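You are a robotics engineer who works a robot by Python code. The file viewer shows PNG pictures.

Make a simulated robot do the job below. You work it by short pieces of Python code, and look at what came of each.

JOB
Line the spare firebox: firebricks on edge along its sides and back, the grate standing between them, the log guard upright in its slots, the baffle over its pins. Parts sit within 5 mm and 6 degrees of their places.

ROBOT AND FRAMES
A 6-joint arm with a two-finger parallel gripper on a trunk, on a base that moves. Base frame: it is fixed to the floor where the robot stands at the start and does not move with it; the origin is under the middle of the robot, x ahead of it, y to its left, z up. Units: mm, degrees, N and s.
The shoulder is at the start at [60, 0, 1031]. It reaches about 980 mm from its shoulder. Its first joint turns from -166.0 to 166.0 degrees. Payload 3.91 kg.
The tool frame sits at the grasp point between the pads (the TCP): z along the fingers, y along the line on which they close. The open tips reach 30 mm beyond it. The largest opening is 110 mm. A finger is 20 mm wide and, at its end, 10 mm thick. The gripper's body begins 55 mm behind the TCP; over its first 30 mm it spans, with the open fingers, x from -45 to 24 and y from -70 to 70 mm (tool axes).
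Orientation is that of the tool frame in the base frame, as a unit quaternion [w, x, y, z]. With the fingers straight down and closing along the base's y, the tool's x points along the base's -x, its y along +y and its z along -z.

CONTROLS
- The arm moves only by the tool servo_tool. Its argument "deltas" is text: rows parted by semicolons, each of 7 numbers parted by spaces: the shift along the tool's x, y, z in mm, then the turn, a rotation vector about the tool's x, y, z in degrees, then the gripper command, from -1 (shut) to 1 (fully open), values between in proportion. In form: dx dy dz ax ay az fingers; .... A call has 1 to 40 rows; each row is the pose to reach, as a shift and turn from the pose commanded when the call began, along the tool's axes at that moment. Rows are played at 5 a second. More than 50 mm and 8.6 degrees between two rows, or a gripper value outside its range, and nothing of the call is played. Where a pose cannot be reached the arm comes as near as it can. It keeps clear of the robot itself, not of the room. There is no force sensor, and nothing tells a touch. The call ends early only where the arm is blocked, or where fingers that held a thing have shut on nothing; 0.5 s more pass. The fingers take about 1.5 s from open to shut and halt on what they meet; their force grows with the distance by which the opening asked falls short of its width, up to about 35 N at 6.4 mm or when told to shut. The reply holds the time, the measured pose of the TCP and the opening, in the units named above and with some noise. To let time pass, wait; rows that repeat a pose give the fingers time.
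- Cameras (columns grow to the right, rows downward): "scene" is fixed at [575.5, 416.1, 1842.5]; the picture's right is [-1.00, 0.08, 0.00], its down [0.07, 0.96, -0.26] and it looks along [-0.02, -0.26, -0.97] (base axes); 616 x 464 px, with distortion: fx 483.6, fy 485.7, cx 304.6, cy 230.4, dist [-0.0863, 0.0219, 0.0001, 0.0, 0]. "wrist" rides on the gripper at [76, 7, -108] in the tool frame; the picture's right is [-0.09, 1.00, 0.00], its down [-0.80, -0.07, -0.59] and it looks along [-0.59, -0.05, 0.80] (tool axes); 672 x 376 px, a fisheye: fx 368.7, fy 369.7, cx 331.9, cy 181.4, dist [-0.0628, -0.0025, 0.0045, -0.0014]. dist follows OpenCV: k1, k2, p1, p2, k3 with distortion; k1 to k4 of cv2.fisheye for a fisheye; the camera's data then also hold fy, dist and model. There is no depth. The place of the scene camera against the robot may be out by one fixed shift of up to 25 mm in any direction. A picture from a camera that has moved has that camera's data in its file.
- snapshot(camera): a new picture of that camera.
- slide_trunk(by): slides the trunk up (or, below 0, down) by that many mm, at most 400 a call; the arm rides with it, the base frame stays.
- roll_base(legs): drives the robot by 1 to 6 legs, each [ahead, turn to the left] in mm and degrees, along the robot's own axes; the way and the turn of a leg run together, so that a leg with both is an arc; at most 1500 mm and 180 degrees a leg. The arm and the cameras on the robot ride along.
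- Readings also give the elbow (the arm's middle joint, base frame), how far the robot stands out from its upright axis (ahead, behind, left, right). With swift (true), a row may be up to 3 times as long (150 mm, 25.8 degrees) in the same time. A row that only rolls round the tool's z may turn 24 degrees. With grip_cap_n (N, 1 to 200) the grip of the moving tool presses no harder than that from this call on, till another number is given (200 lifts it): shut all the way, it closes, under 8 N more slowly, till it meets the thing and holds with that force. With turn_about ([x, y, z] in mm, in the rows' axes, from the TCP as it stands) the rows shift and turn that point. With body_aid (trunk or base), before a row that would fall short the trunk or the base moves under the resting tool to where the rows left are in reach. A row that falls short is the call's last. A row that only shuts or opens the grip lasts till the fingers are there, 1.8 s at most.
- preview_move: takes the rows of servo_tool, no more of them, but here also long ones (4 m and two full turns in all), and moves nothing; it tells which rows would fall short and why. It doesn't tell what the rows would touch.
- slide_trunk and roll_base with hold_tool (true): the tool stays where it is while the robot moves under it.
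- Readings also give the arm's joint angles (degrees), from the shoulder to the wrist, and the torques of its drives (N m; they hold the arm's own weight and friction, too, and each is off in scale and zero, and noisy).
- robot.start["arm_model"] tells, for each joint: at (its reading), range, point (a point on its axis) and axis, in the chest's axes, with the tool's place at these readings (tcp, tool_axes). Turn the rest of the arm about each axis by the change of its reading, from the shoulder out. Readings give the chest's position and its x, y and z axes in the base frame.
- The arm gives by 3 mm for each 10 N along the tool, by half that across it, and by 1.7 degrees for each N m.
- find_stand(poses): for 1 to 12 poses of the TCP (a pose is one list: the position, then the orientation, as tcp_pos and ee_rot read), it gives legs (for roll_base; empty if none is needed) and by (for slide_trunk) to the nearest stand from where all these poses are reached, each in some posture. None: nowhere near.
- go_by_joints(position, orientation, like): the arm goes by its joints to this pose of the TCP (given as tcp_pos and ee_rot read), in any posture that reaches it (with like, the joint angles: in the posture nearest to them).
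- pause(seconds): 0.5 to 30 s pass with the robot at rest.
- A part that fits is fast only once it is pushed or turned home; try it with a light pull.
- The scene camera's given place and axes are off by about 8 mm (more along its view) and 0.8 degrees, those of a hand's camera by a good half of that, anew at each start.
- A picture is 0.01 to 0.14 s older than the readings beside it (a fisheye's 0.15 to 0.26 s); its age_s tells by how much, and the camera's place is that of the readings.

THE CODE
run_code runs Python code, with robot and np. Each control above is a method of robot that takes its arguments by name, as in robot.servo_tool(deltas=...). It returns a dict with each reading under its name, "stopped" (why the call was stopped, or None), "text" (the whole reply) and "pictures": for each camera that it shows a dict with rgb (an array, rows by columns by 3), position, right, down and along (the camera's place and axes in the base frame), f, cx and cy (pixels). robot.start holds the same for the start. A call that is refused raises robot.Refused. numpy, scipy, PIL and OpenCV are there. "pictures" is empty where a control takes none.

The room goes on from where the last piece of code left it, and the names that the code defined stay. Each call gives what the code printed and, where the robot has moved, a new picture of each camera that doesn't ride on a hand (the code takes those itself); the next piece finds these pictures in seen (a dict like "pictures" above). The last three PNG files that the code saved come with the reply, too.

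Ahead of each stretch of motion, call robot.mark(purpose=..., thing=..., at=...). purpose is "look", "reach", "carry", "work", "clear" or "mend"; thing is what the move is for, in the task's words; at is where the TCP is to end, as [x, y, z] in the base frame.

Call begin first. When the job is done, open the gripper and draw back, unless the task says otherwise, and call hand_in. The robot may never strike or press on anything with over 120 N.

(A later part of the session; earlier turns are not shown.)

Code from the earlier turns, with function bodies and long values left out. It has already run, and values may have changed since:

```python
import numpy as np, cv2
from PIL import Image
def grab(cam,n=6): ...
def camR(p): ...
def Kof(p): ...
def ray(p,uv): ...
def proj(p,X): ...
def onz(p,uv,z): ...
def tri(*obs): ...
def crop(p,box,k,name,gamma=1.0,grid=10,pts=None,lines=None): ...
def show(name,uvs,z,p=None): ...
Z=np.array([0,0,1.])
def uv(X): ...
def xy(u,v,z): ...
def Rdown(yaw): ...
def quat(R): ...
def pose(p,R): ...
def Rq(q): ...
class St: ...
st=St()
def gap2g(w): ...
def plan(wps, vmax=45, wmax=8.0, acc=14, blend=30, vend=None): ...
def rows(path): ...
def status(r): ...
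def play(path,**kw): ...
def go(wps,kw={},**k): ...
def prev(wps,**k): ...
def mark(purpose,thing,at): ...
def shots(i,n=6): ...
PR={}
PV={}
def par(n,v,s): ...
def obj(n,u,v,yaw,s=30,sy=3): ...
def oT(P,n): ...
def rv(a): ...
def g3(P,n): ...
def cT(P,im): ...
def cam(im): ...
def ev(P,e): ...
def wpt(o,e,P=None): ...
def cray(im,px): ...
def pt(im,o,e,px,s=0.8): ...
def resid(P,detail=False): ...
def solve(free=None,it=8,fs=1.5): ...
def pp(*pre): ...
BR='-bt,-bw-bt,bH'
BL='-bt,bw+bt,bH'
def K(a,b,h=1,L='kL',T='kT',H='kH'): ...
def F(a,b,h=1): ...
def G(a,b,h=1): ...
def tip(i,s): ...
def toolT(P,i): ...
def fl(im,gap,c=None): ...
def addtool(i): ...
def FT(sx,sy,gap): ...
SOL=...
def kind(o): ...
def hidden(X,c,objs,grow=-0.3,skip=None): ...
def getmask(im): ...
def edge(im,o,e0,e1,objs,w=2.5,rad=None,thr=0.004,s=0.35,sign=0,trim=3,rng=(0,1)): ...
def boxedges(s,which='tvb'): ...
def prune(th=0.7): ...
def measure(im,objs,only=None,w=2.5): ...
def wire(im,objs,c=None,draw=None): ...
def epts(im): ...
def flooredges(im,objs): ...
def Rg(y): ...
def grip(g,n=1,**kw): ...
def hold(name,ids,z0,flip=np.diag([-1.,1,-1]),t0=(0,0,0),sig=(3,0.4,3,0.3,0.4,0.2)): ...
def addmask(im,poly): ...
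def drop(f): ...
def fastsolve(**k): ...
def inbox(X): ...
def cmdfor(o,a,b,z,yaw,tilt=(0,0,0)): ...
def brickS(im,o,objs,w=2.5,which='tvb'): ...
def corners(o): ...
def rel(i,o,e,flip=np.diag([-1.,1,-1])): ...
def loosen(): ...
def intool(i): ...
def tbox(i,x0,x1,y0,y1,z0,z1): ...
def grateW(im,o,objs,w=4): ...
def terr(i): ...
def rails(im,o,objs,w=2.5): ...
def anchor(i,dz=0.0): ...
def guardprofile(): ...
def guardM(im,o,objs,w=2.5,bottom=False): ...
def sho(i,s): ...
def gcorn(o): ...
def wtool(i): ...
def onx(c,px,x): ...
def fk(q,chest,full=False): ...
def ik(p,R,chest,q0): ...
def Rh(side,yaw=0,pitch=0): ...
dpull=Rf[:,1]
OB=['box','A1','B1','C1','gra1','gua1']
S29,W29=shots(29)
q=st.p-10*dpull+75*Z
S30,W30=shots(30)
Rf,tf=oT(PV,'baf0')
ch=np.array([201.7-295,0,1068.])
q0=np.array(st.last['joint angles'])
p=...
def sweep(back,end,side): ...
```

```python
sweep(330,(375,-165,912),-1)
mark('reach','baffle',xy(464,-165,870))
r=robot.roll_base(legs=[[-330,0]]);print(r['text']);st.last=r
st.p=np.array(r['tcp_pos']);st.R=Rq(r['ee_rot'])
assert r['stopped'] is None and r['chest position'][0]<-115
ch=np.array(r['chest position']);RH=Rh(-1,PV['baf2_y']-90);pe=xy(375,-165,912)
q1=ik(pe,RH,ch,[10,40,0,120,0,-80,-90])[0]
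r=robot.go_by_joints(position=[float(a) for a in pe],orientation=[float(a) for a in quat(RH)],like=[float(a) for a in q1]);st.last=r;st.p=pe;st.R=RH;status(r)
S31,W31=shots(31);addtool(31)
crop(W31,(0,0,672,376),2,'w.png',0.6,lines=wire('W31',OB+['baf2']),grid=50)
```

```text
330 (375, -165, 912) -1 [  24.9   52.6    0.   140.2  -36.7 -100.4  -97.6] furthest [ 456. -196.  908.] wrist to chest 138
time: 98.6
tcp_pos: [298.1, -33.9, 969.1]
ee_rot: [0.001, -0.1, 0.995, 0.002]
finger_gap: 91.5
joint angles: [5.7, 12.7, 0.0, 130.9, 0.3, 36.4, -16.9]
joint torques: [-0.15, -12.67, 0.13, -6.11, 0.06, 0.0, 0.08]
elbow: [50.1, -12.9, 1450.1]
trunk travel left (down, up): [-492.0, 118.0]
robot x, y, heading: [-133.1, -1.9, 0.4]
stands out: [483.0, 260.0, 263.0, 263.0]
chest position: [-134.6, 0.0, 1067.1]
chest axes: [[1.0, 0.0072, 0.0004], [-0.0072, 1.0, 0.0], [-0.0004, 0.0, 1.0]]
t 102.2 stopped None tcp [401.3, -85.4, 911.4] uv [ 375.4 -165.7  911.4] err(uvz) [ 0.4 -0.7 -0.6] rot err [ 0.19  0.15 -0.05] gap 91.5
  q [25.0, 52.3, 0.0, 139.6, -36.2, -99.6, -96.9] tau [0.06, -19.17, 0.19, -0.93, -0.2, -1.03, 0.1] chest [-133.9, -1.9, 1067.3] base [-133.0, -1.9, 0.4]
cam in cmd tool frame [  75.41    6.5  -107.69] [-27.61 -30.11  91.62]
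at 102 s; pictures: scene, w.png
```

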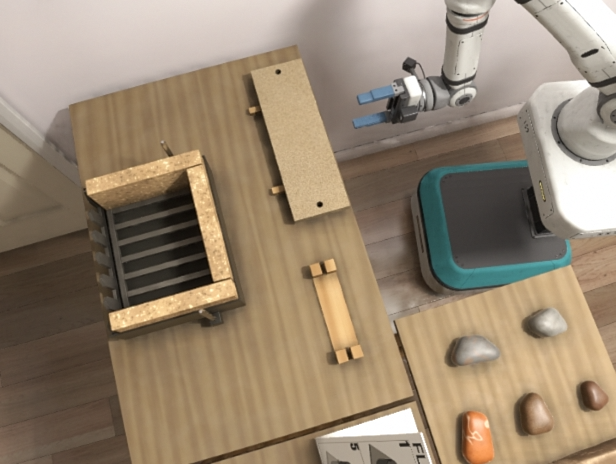

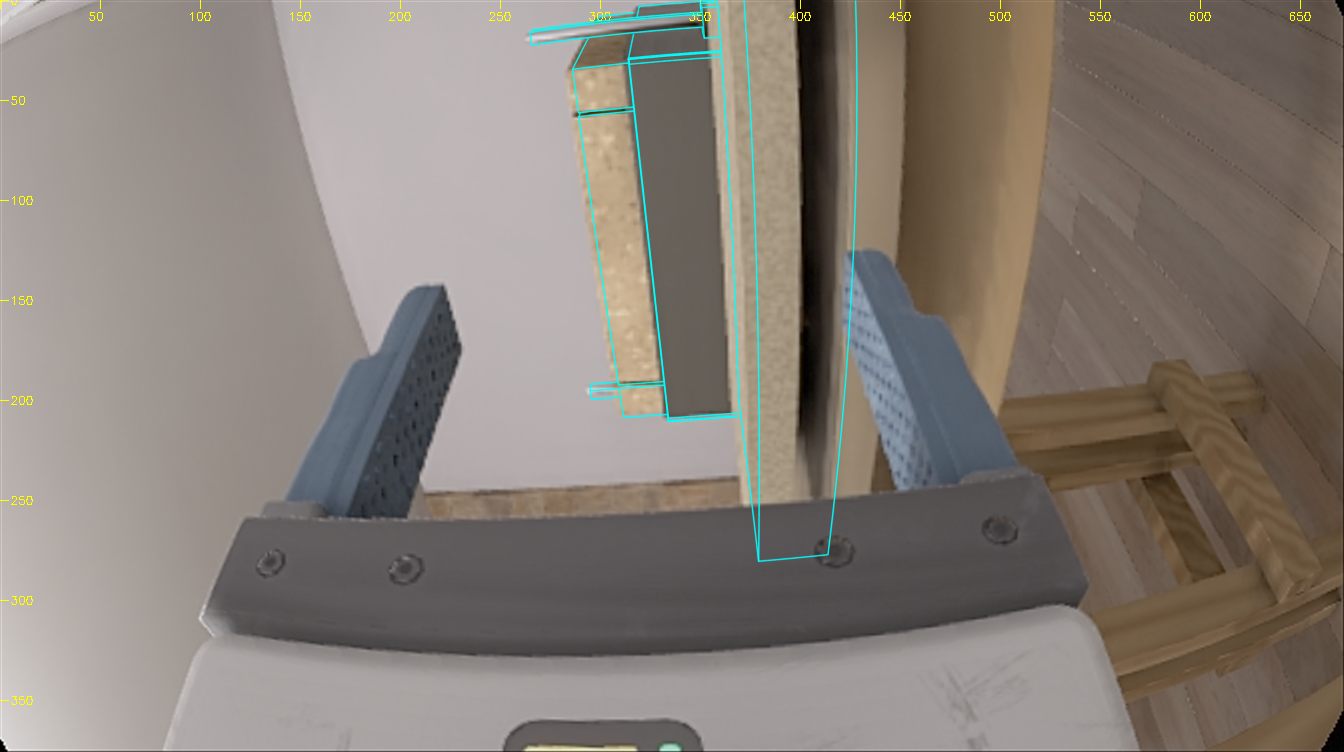

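```python
SOL['baf']=[('-fL/2','fL/2','-fW/2','fW/2','fB','fT')]
crop(W31,(250,0,470,260),5,'a.png',0.7)
OC=OB+['baf2']
def sideview(im,o,objs,w=3):
    for b in('A1','B1','C1'): brickS(im,b,objs,w=w,which='tv')
    edge(im,o,'-fL/2,fW/2,fB','fL/2,fW/2,fB',objs,w+1,thr=0.03);edge(im,o,'-fL/2,fW/2,fT','fL/2,fW/2,fT',objs,w+1,thr=0.02);edge(im,o,'-fL/2,-fW/2,fT','fL/2,-fW/2,fT',objs,w+1,thr=0.03)
    edge(im,'box',BR,BL,objs,w,thr=0.03)
sideview('W31','baf2',OC,4.5);measure('S31',['baf2'])
loosen();prune();solve(fs=1.5);sideview('W31','baf2',OC,2.5);prune();solve(fs=0.6)
pp('baf2','f','zt','tu0','h_','W31','bf','kH','bH','pH');terr(31)
crop(W31,(250,0,470,260),5,'b.png',0.7,pts=epts('W31'),lines=wire('W31',OC)+[proj(cam('W31'),np.linspace(wpt('tab','tu0,-300,0'),wpt('tab','tu0,0,0'),20))])
```

```text
n 13560 rms 0.34
n 13723 rms 0.35
h_tx=3.35(0.16)  h_rx=0.16(0.04)  h_ty=-6.55(0.26)  h_ry=0.24(0.04)  h_tz=-11.47(0.39)  h_rz=0.02(0.04)  zt=848.55(0.49)  bH=83.99(0.35)  bf=9.54(0.27)  pH=156.97(0.54)  kH=112.37(0.29)  fL=369.86(0.44)  fW=119.51(0.15)  fT=33.22(0.33)  tu0=469.24(0.36)  fx=9.90(0.19)  fz=30.09(0.35)  fg=0.19(0.20)  fB=13.85(0.38)  baf2_u=535.61(0.39)  baf2_v=-165.47(0.44)  baf2_y=89.30(0.11)  W31_tx=-0.70(0.69)  W31_rx=0.02(0.07)  W31_ty=-0.56(0.65)  W31_ry=0.08(0.07)  W31_tz=-2.43(0.53)  W31_rz=-0.01(0.07)
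tool-cmd [-0.2  0.3 -1.9] [ 0.02  0.1  -0.05]
at 102 s; pictures: a.png, b.png
```

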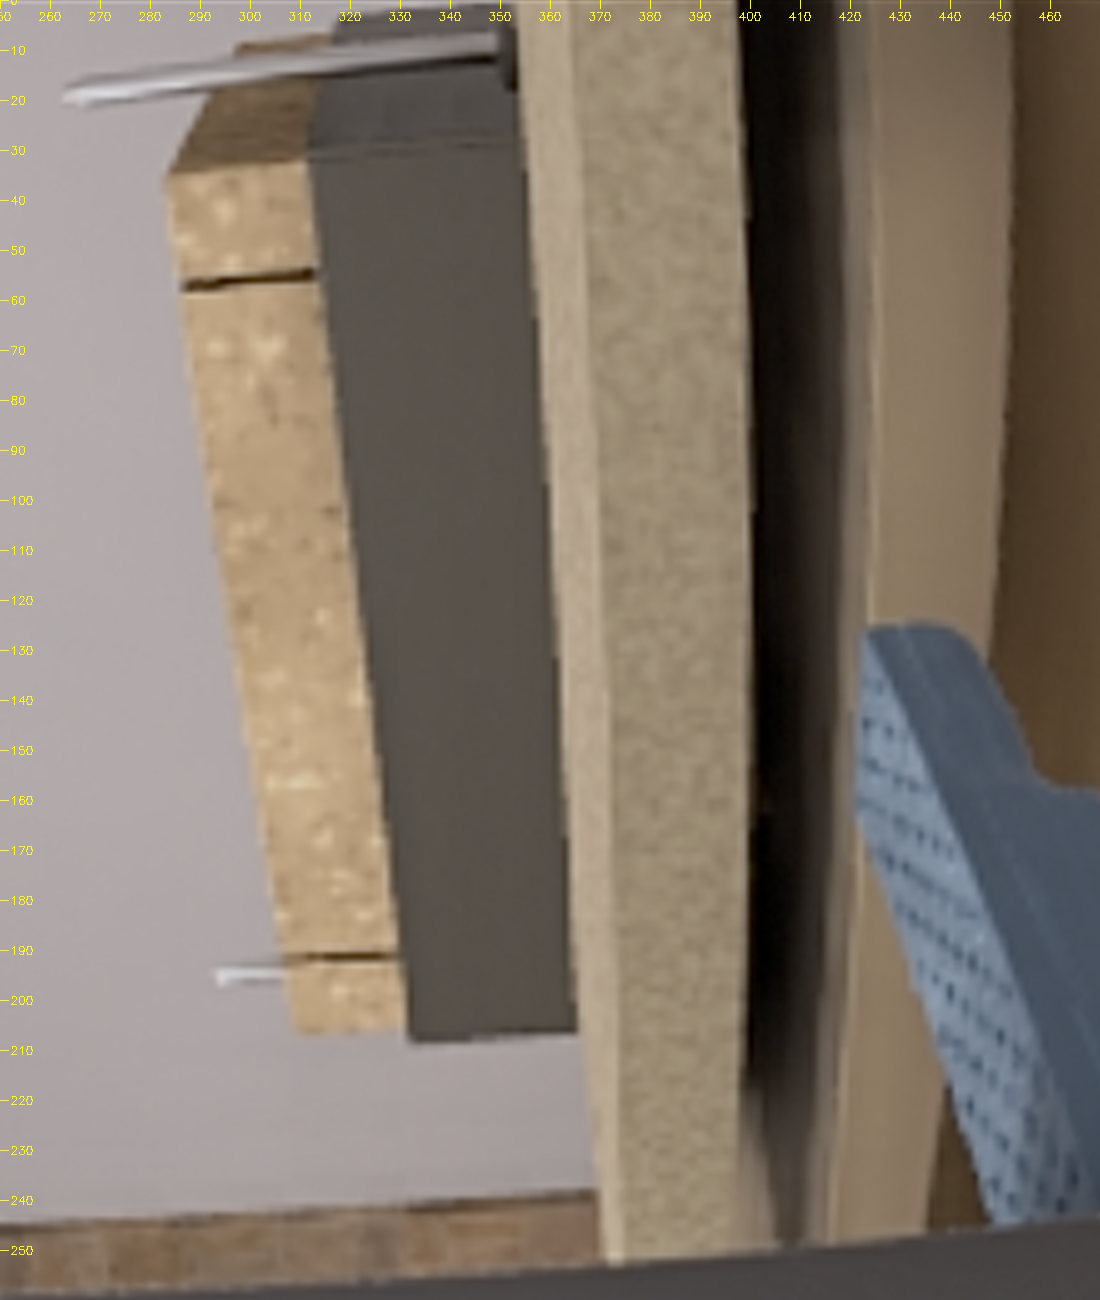

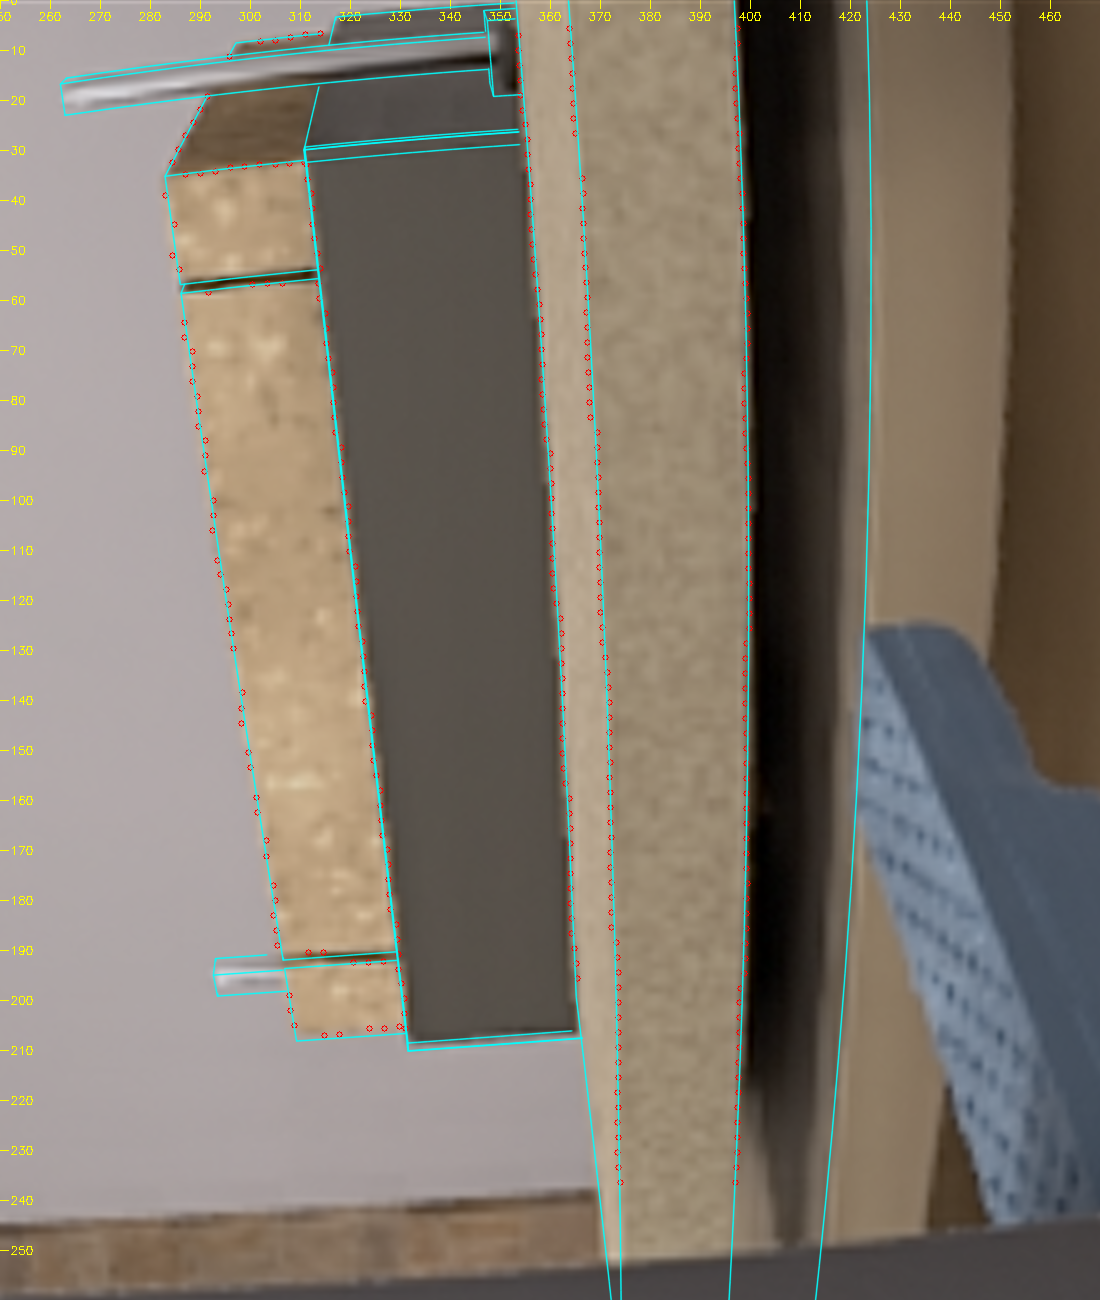

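```python
st.p=st.p+xy(0,0,-1.7)
RH=Rh(-1,PV['baf2_y']-90)
pre=wpt('baf2','0,fW/2+30+17,25.2')
mark('reach','baffle',wpt('baf2','0,fW/2+30-18,24'))
go([(pre-22*RH[:,2],RH,30),(pre,RH,26)],vmax=16,acc=6,vend=3,blend=12)
S32,W32=shots(32);addtool(32)
sideview('W32','baf2',OC,4.5);loosen();prune();solve(fs=1.5);sideview('W32','baf2',OC,2.5);prune();solve(fs=0.6);terr(32);pp('baf2','f','zt','tu0','h_','W32')
crop(W32,(220,0,440,260),5,'a.png',0.6)
crop(W32,(220,0,440,260),5,'b.png',0.6,lines=wire('W32',OC)+fl('W32',st.last['finger_gap'])+[proj(cam('W32'),np.linspace(wpt('tab','tu0,-300,0'),wpt('tab','tu0,0,0'),20))])
def intl(i,X): R,t=toolT(PV,i);return (np.array(X)-t)@R
print(intl(32,[wpt('baf2','0,fW/2,fB'),wpt('baf2','0,fW/2,fT'),wpt('tab','tu0,-159,0')]))
```

```text
t 104.3 stopped None tcp [452.2, -71.2, 875.6] uv [ 428.1 -162.2  875.6] err(uvz) [-0.8  2.   1.8] rot err [ 0.05 -0.06  0.09] gap 28.1
  q [19.5, 58.1, 0.0, 130.1, -30.5, -97.2, -94.2] tau [-0.69, -20.34, 0.08, -1.45, 0.01, -1.22, 0.08] chest [-133.8, -1.8, 1067.2] base [-133.0, -1.9, 0.4]
cam in cmd tool frame [  76.04    4.85 -106.5 ] [-27.54 -30.36  91.43]
n 13964 rms 0.34
n 13991 rms 0.37
tool-cmd [0.8 0.9 1.1] [-0.15 -0.15  0.2 ]
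h_tx=3.38(0.16)  h_rx=0.14(0.04)  h_ty=-6.37(0.25)  h_ry=0.24(0.04)  h_tz=-11.85(0.37)  h_rz=0.02(0.04)  zt=849.02(0.46)  fL=369.80(0.43)  fW=119.50(0.15)  fT=33.26(0.33)  tu0=469.25(0.36)  fx=9.83(0.19)  fz=30.01(0.34)  fg=0.21(0.20)  fB=13.89(0.36)  baf2_u=535.58(0.38)  baf2_v=-165.43(0.44)  baf2_y=89.29(0.11)  W32_tx=-0.64(0.68)  W32_rx=-0.05(0.08)  W32_ty=0.23(0.62)  W32_ry=0.06(0.07)  W32_tz=-1.36(0.41)  W32_rz=0.14(0.07)
[[ 1.   12.06 46.11]
 [ 1.05 -7.32 46.16]
 [ 1.64 25.92 37.31]]
at 104 s; pictures: scene, w.png, a.png, b.png
```

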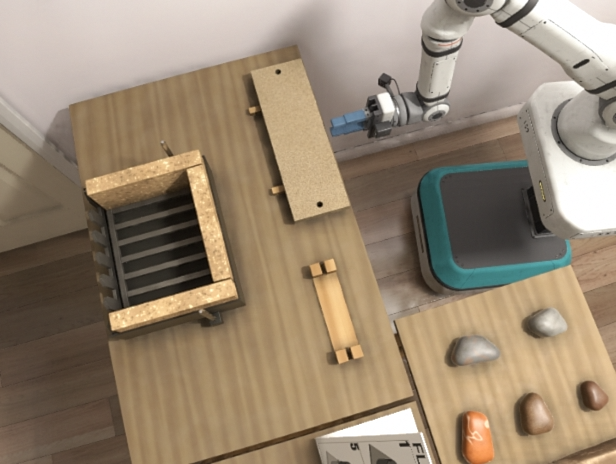

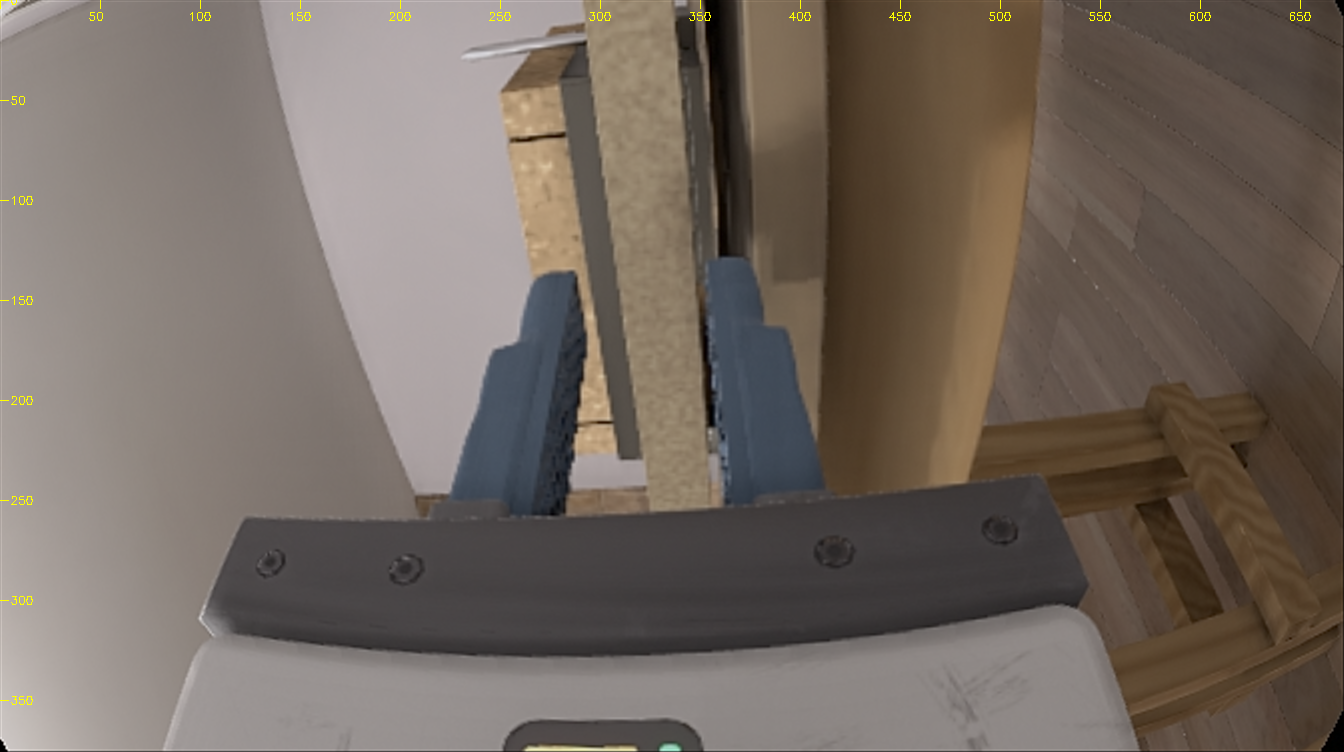

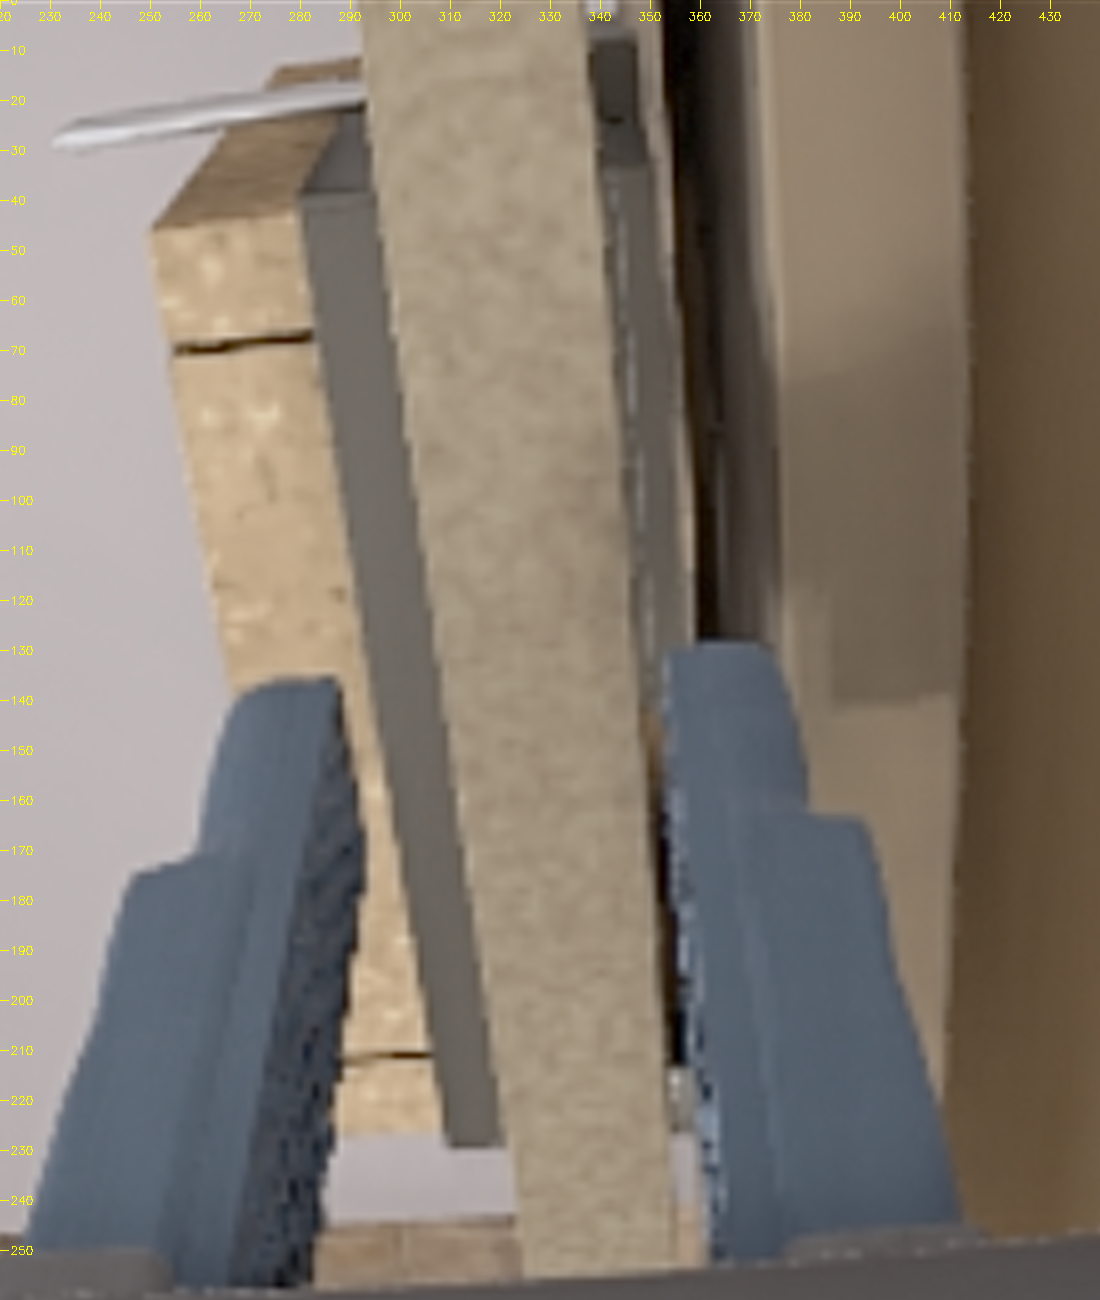

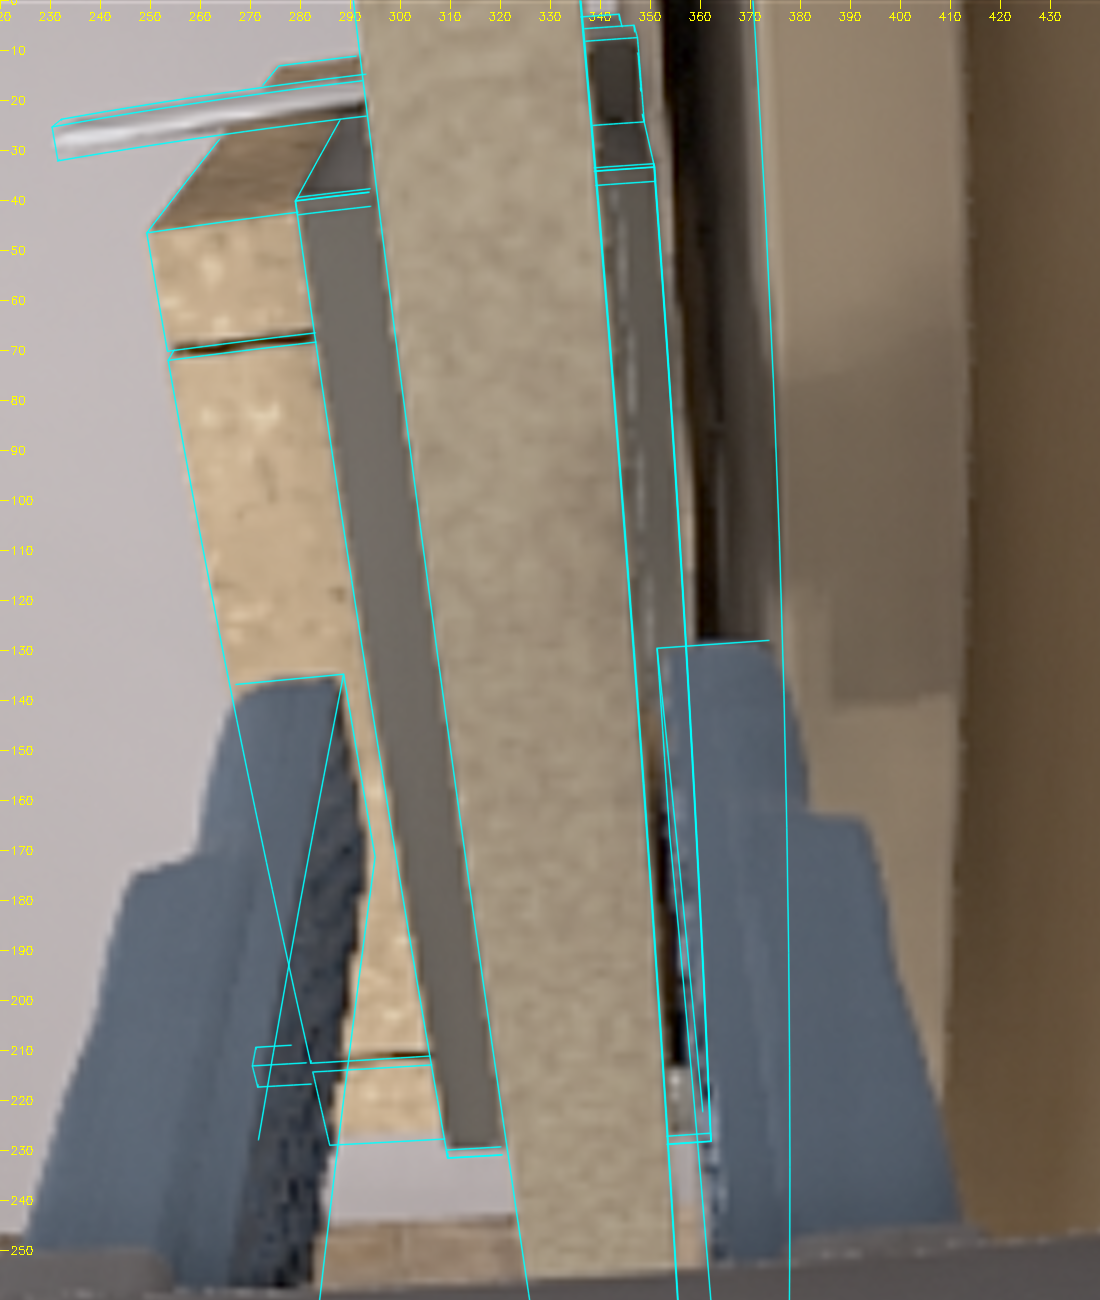

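```python
p1=st.p+st.R@np.array([0.7,-0.3,33.5]);p2=p1-2.5*Z
mark('reach','baffle',p2)
go([(p1,)],vmax=9,acc=4,vend=1.5)
S33,W33=shots(33);addtool(33)
crop(W33,(220,0,440,260),3,'a.png',0.6)
obj('baf3',PV['baf2_u'],PV['baf2_v'],PV['baf2_y'],5,2)
addmask('S33',[(300,110),(380,100),(380,145),(300,150)]);measure('S33',['baf3'])
sideview('W33','baf3',OB+['baf3'],3);loosen();prune();solve(fs=0.6);pp('baf2','baf3');terr(33)
E=intl(33,[wpt('baf3','0,fW/2,fB'),wpt('baf3','0,fW/2,fT'),wpt('tab','tu0,-159,0')]);print(E)
assert E[0,2]<15 and abs(PV['baf3_u']-PV['baf2_u'])<1.5
p2=st.p-Z*(E[0,1]+E[1,1])/2
play([(p2+0.8*Z,st.R,gap2g(22)),(p2,st.R,gap2g(18)),(p2,st.R,-1.0)])
S34,W34=shots(34);addtool(34)
mark('carry','baffle',wpt('box','-12,0,bf+kH+21'))
go([(st.p+22*Z,)],vmax=8,acc=3)
S35,W35=shots(35);addtool(35)
ims=[]
for w in(W33,W34,W35):
    crop(w,(240,0,420,260),3,'a.png',0.6,grid=20);ims.append(np.array(Image.open('a.png')))
Image.fromarray(np.concatenate(ims,1)).save('a.png')
```

```text
t 106.2 stopped None tcp [486.2, -66.7, 875.4] uv [ 462.3 -164.7  875.4] err(uvz) [-0.1  0.6  1.3] rot err [ 0.05 -0.06  0.09] gap 28.1
  q [17.1, 57.9, 0.0, 125.5, -27.9, -93.0, -91.5] tau [-0.58, -21.52, -0.12, -2.0, 0.09, -1.06, 0.12] chest [-133.9, -1.7, 1067.3] base [-133.0, -1.9, 0.4]
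cam in cmd tool frame [  76.81    4.55 -105.44] [-27.62 -30.24  91.52]
n 14250 rms 0.38
baf2_u=535.59(0.38)  baf2_v=-165.47(0.43)  baf2_y=89.29(0.11)  baf3_u=535.49(0.50)  baf3_v=-165.49(0.55)  baf3_y=89.33(0.20)
tool-cmd [2.3 0.3 1.5] [-0.14  0.03  0.16]
[[-0.29 12.48 11.09]
 [-0.24 -6.92 11.08]
 [ 0.24 26.32  2.42]]
t 107.4 stopped None tcp [486.3, -66.9, 874.0] uv [ 462.3 -164.9  874. ] err(uvz) [-0.   0.3  2.7] rot err [-0.05 -0.46  0.04] gap 19.9
  q [17.0, 58.5, 0.0, 125.2, -27.8, -93.6, -91.7] tau [-0.16, -20.31, -0.09, -1.14, -0.13, -0.95, 0.04] chest [-133.8, -1.8, 1067.3] base [-133.0, -1.9, 0.4]
cam in cmd tool frame [  76.11    4.67 -106.42] [-27.45 -30.42  91.32]
t 109.0 stopped None tcp [486.5, -67.6, 893.7] uv [ 462.4 -165.7  893.7] err(uvz) [ 0.  -0.4  0.4] rot err [0.08 0.16 0.09] gap 19.9
  q [17.1, 54.9, 0.0, 126.8, -27.9, -91.3, -90.7] tau [-0.01, -24.44, 0.08, -3.71, 0.0, -2.83, 0.08] chest [-133.5, -1.8, 1067.2] base [-133.0, -1.9, 0.4]
cam in cmd tool frame [  77.54    3.57 -106.4 ] [-27.82 -30.06  91.66]
at 109 s; pictures: scene, w.png, a.png
```

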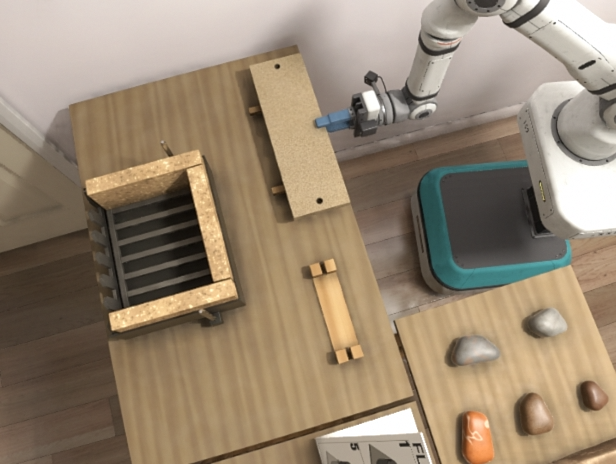

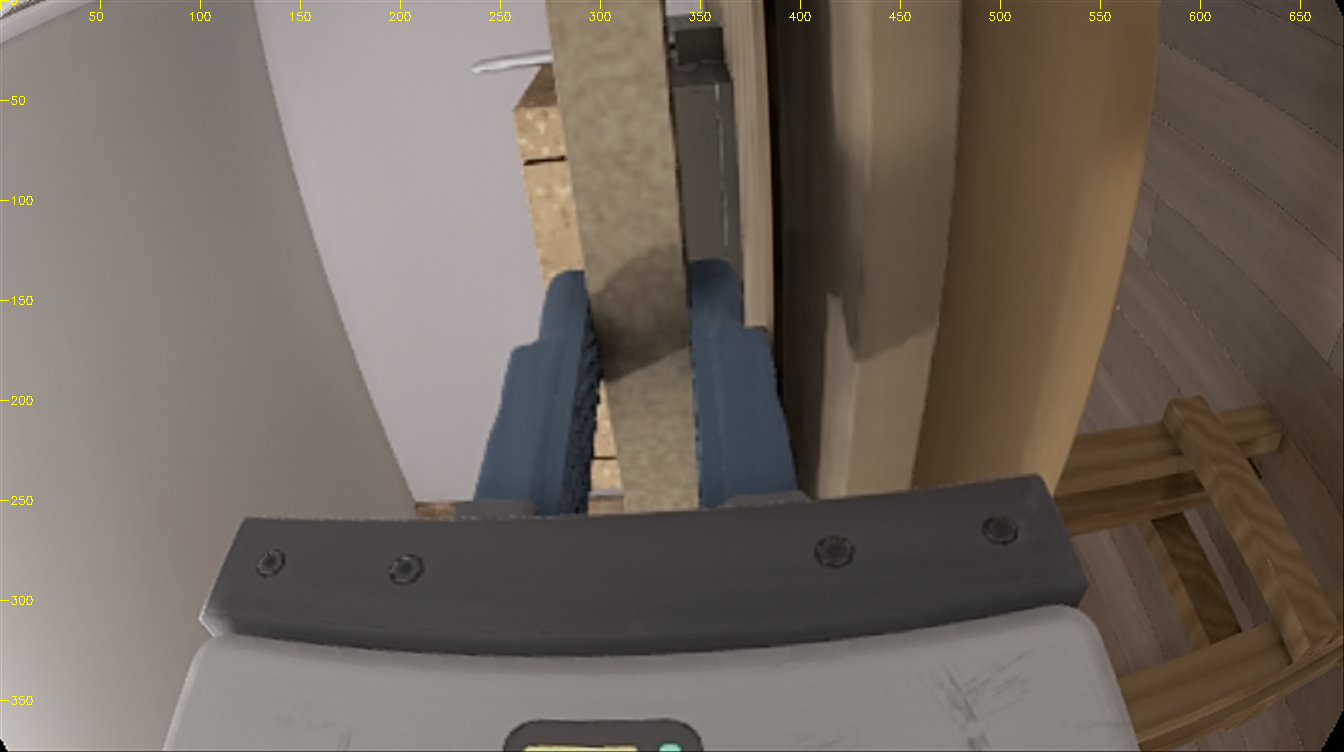

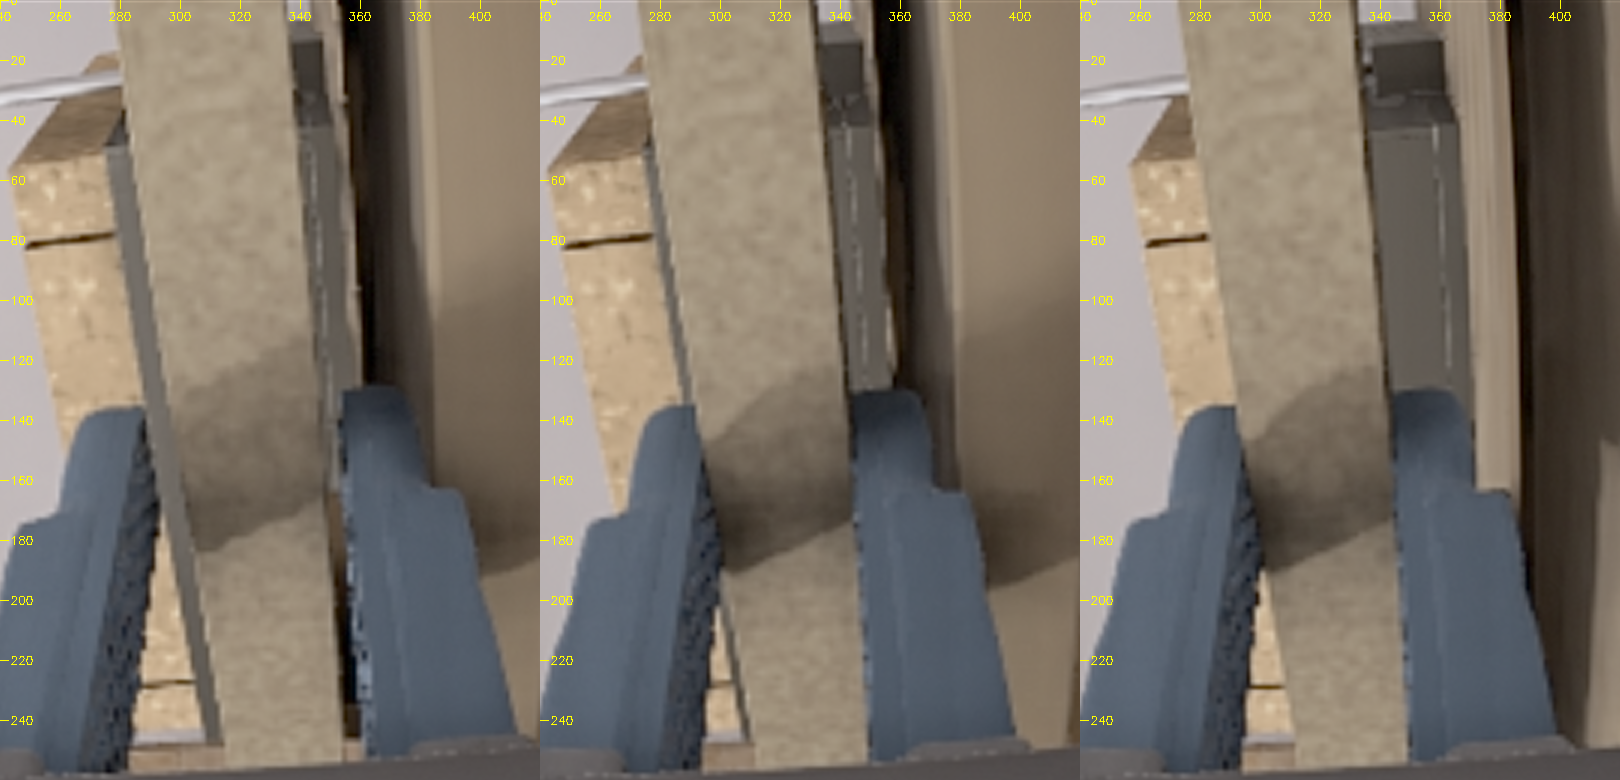

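```python
SOL['bah']=SOL['baf']
FB=np.array([[-1.,0,0],[0,0,-1],[0,-1,0]]).T
t0=rel(33,'baf3','0,0,(fB+fT)/2',FB)
hold('bah',[35],'0,0,(fB+fT)/2',flip=FB,t0=(t0[0],0,t0[2]+0.5),sig=(1.2,0.5,1.2,0.6,0.6,0.4))
def bafW(im,o,objs,w=3):
    for b in('A1','B1','C1'): brickS(im,b,objs,w=w,which='tv')
    edge(im,o,'-fL/2,fW/2,fB','fL/2,fW/2,fB',[o],w+1,thr=0.03);edge(im,o,'-fL/2,fW/2,fT','fL/2,fW/2,fT',[o],w+1,thr=0.02)
    edge(im,'box',BR,BL,objs,w,thr=0.03)
addmask('S35',[(305,110),(380,100),(380,140),(305,140)]);measure('S35',['bah35']);bafW('W35','bah35',OB+['bah35'])
loosen();prune();solve(fs=0.6);pp('bah');terr(35)
c=inbox(wpt('bah35','0,0,0'));print(c)
fB=PV['fB']
wp=[cmdfor('bah35',c[0]+12,c[1]+12,105-fB,90),cmdfor('bah35',c[0]+120,c[1]+85,182-fB,90),cmdfor('bah35',PV['pa'],0,172-fB,90)]
prev(wp)
mark('carry','baffle',wpt('box','-12,0,bf+kH+21'))
go(wp,vmax=26,acc=4,blend=40)
S36,W36=shots(36,10);addtool(36);hold('bah',[36],'0,0,(fB+fT)/2',flip=FB)
crop(W36,(0,0,672,300),2,'w.png',0.6,lines=wire('W36',OB+['bah36']),grid=50)
crop(S36,(110,100,290,340),6,'a.png',0.8,lines=wire('S36',OB+['bah36'],draw=['bah36']))
crop(W36,(240,0,420,260),3,'b.png',0.6,grid=20)
```

```text
in tool [-0.12  2.75 70.84] [0.03 0.13 0.14]
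n 14373 rms 0.39
bah_tx=-0.12(1.20)  bah_ty=0.07(0.40)  bah_tz=71.80(0.90)  bah_rx=0.09(0.39)  bah_ry=-0.07(0.56)  bah_rz=0.04(0.17)
tool-cmd [ 1.6 -1.1  3.3] [-0.02  0.18  0.09]
[-204.85 -167.76   23.4 ]
every row is in reach
t 114.2 stopped None tcp [715.5, 149.6, 1027.5] uv [ 731.     0.1 1027.5] err(uvz) [ 1.3  0.5 -0.4] rot err [-0.08  0.22  0.15] gap 19.9
  q [-10.1, 50.7, 0.0, 90.0, -0.8, -50.6, -89.6] tau [-0.71, -31.35, 0.18, -10.57, 0.11, -2.73, 0.02] chest [-132.8, 0.2, 1068.0] base [-133.0, -1.9, 0.4]
cam in cmd tool frame [  74.96    5.11 -105.21] [-27.78 -30.05  91.5 ]
at 114 s; pictures: scene, w.png, a.png, b.png
```

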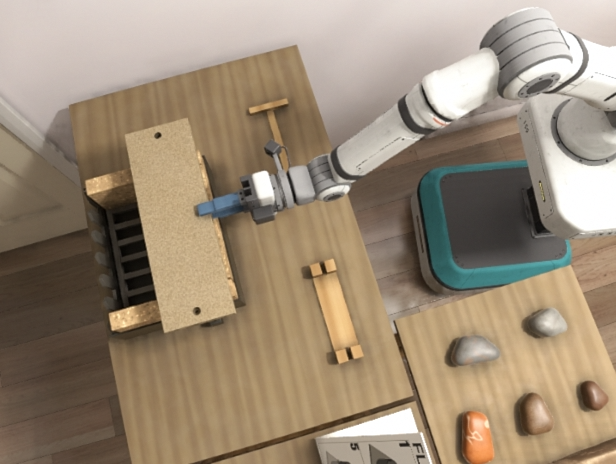

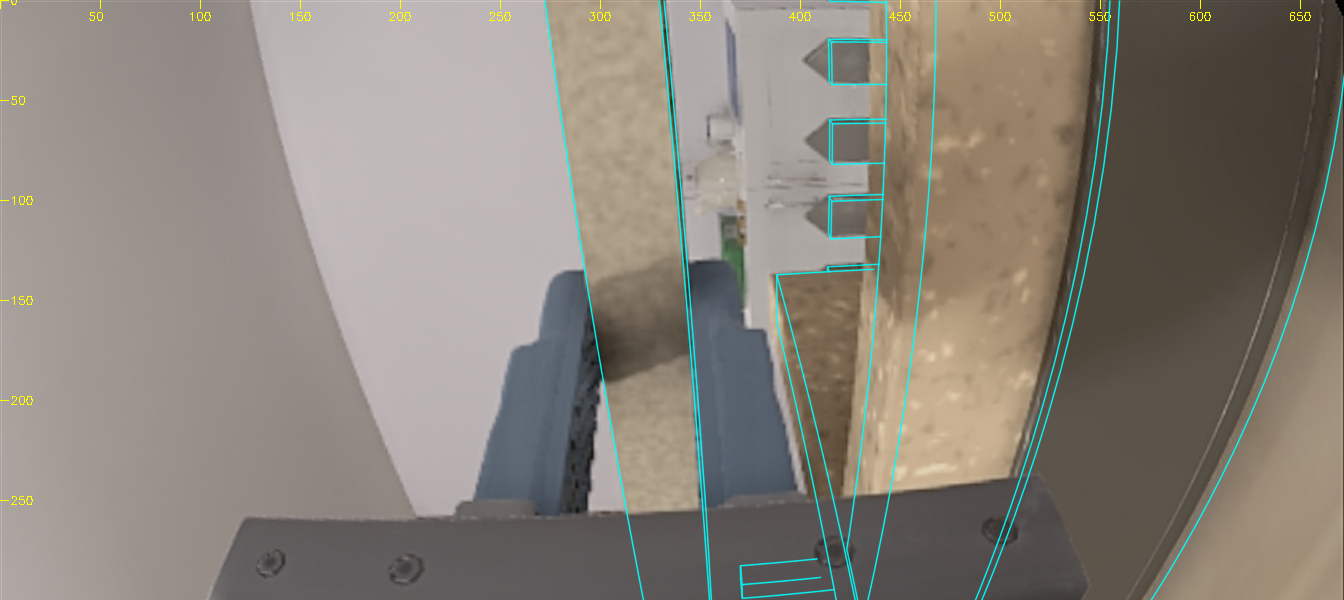

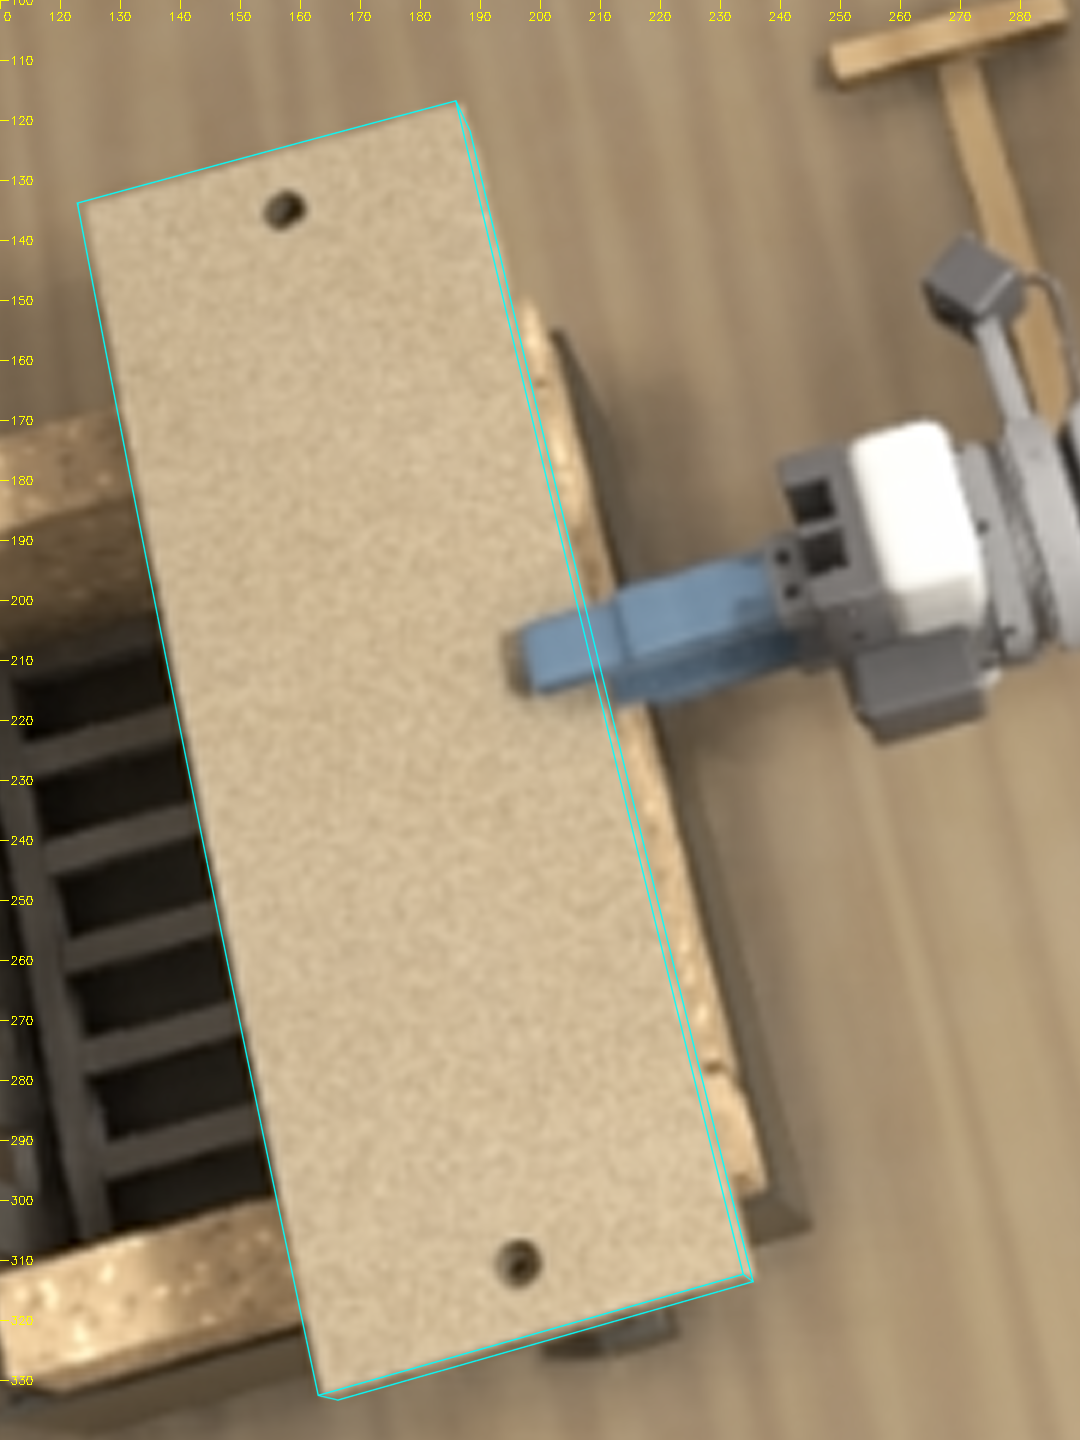

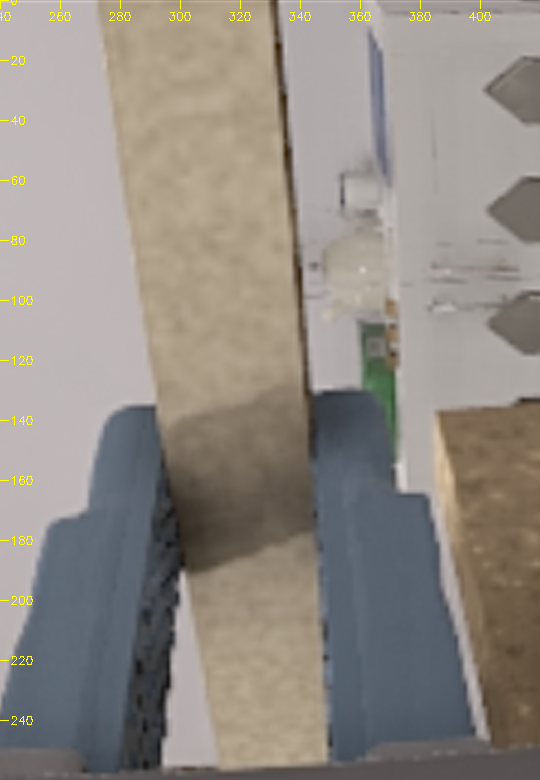

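```python
def loosen():
    for n in PR:
        if n[0]=='W':
            i=int(n[1:n.index('_')])
            if '_t' in n: PR[n]=(0,0.8) if i<31 else ((-1.5,2.5) if n[-1]=='z' else (0,1.5))
            elif i>=31: PR[n]=(0,0.2)
OD=OB+['bah36'];PV['W36_tz']=-3.0
addmask('S36',[(190,195),(290,160),(290,230),(190,222)]);measure('S36',OD,['bah36'],w=2)
drop(lambda k:k[0]=='S36' and k[2]=='fL/2,fW/2,fT' and k[3]=='-fL/2,fW/2,fT')
pt('S36','bah36','-pb,0,fT',(157.4,135),.5);pt('S36','bah36','pb,0,fT',(196.3,310.5),.5)
for i,px in[(0,(401.5,30)),(1,(401.8,70.3)),(2,(402,107.5))]: pt('W36','gua1',tip(i,-1),px,0.8)
guardM('S31','gua1',OB,2)
bafW('W36','bah36',OD,4);loosen();prune();solve(fs=1.5);bafW('W36','bah36',OD,2.5);prune();solve(fs=0.6)
pp('bah','W36','gua1','zt','p','bf','kH','h_');terr(36);terr(35)
def holes(o): 
    for s in(-1,1): print('hole',inbox(wpt(o,'%d*pb,0,fB'%s)),'pin',ev(PV,'pa,%d*pb,pH'%s))
    print('edges',inbox(wpt(o,'0,fW/2,fB')),inbox(wpt(o,'0,-fW/2,fB')))
holes('bah36');gcorn('gua1')
crop(W36,(250,0,672,270),3,'w.png',0.6,lines=wire('W36',OD),grid=50)
crop(S36,(110,100,290,340),6,'a.png',0.8,lines=wire('S36',OD,draw=['bah36']),pts=proj(cam('S36'),[wpt('bah36','%d*pb,0,fT'%s) for s in(-1,1)]))
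```

```text
n 14606 rms 0.38
n 14654 rms 0.4
h_tx=3.27(0.16)  h_rx=0.15(0.04)  h_ty=-6.71(0.26)  h_ry=0.24(0.04)  h_tz=-11.16(0.39)  h_rz=0.01(0.04)  zt=848.08(0.50)  bf=9.63(0.25)  pa=60.64(0.35)  pb=165.02(0.22)  pH=157.03(0.55)  pr=4.00(1.50)  kH=112.47(0.29)  gua1_u=983.19(1.43)  gua1_v=-4.14(0.88)  gua1_y=89.56(0.47)  gua1_rx=-0.45(1.22)  gua1_ry=0.15(0.41)  bah_tx=0.63(0.83)  bah_ty=0.03(0.39)  bah_tz=72.33(0.67)  bah_rx=0.10(0.39)  bah_ry=0.08(0.26)  bah_rz=0.09(0.13)  W36_tx=-1.19(0.68)  W36_rx=-0.06(0.10)  W36_ty=0.00(0.94)  W36_ry=0.01(0.12)  W36_tz=-4.97(0.65)  W36_rz=0.07(0.13)
tool-cmd [ 1.7  1.7 -3.4] [-0.22  0.15  0.1 ]
tool-cmd [ 2.2 -0.5  1.7] [-0.04  0.2   0.04]
hole [  60.65 -163.09  166.97] pin [  60.64 -165.02  157.03]
hole [ 61.56 166.96 166.12] pin [ 60.64 165.02 157.03]
edges [  1.31   2.1  166.49] [120.91   1.77 166.61]
gua1 [ 241.13 -146.31   10.01] [ 240.53 -146.11   86.95]
gua1 [240.16 146.41   9.25] [239.56 146.6   86.19]
at 114 s; pictures: w.png, a.png
```

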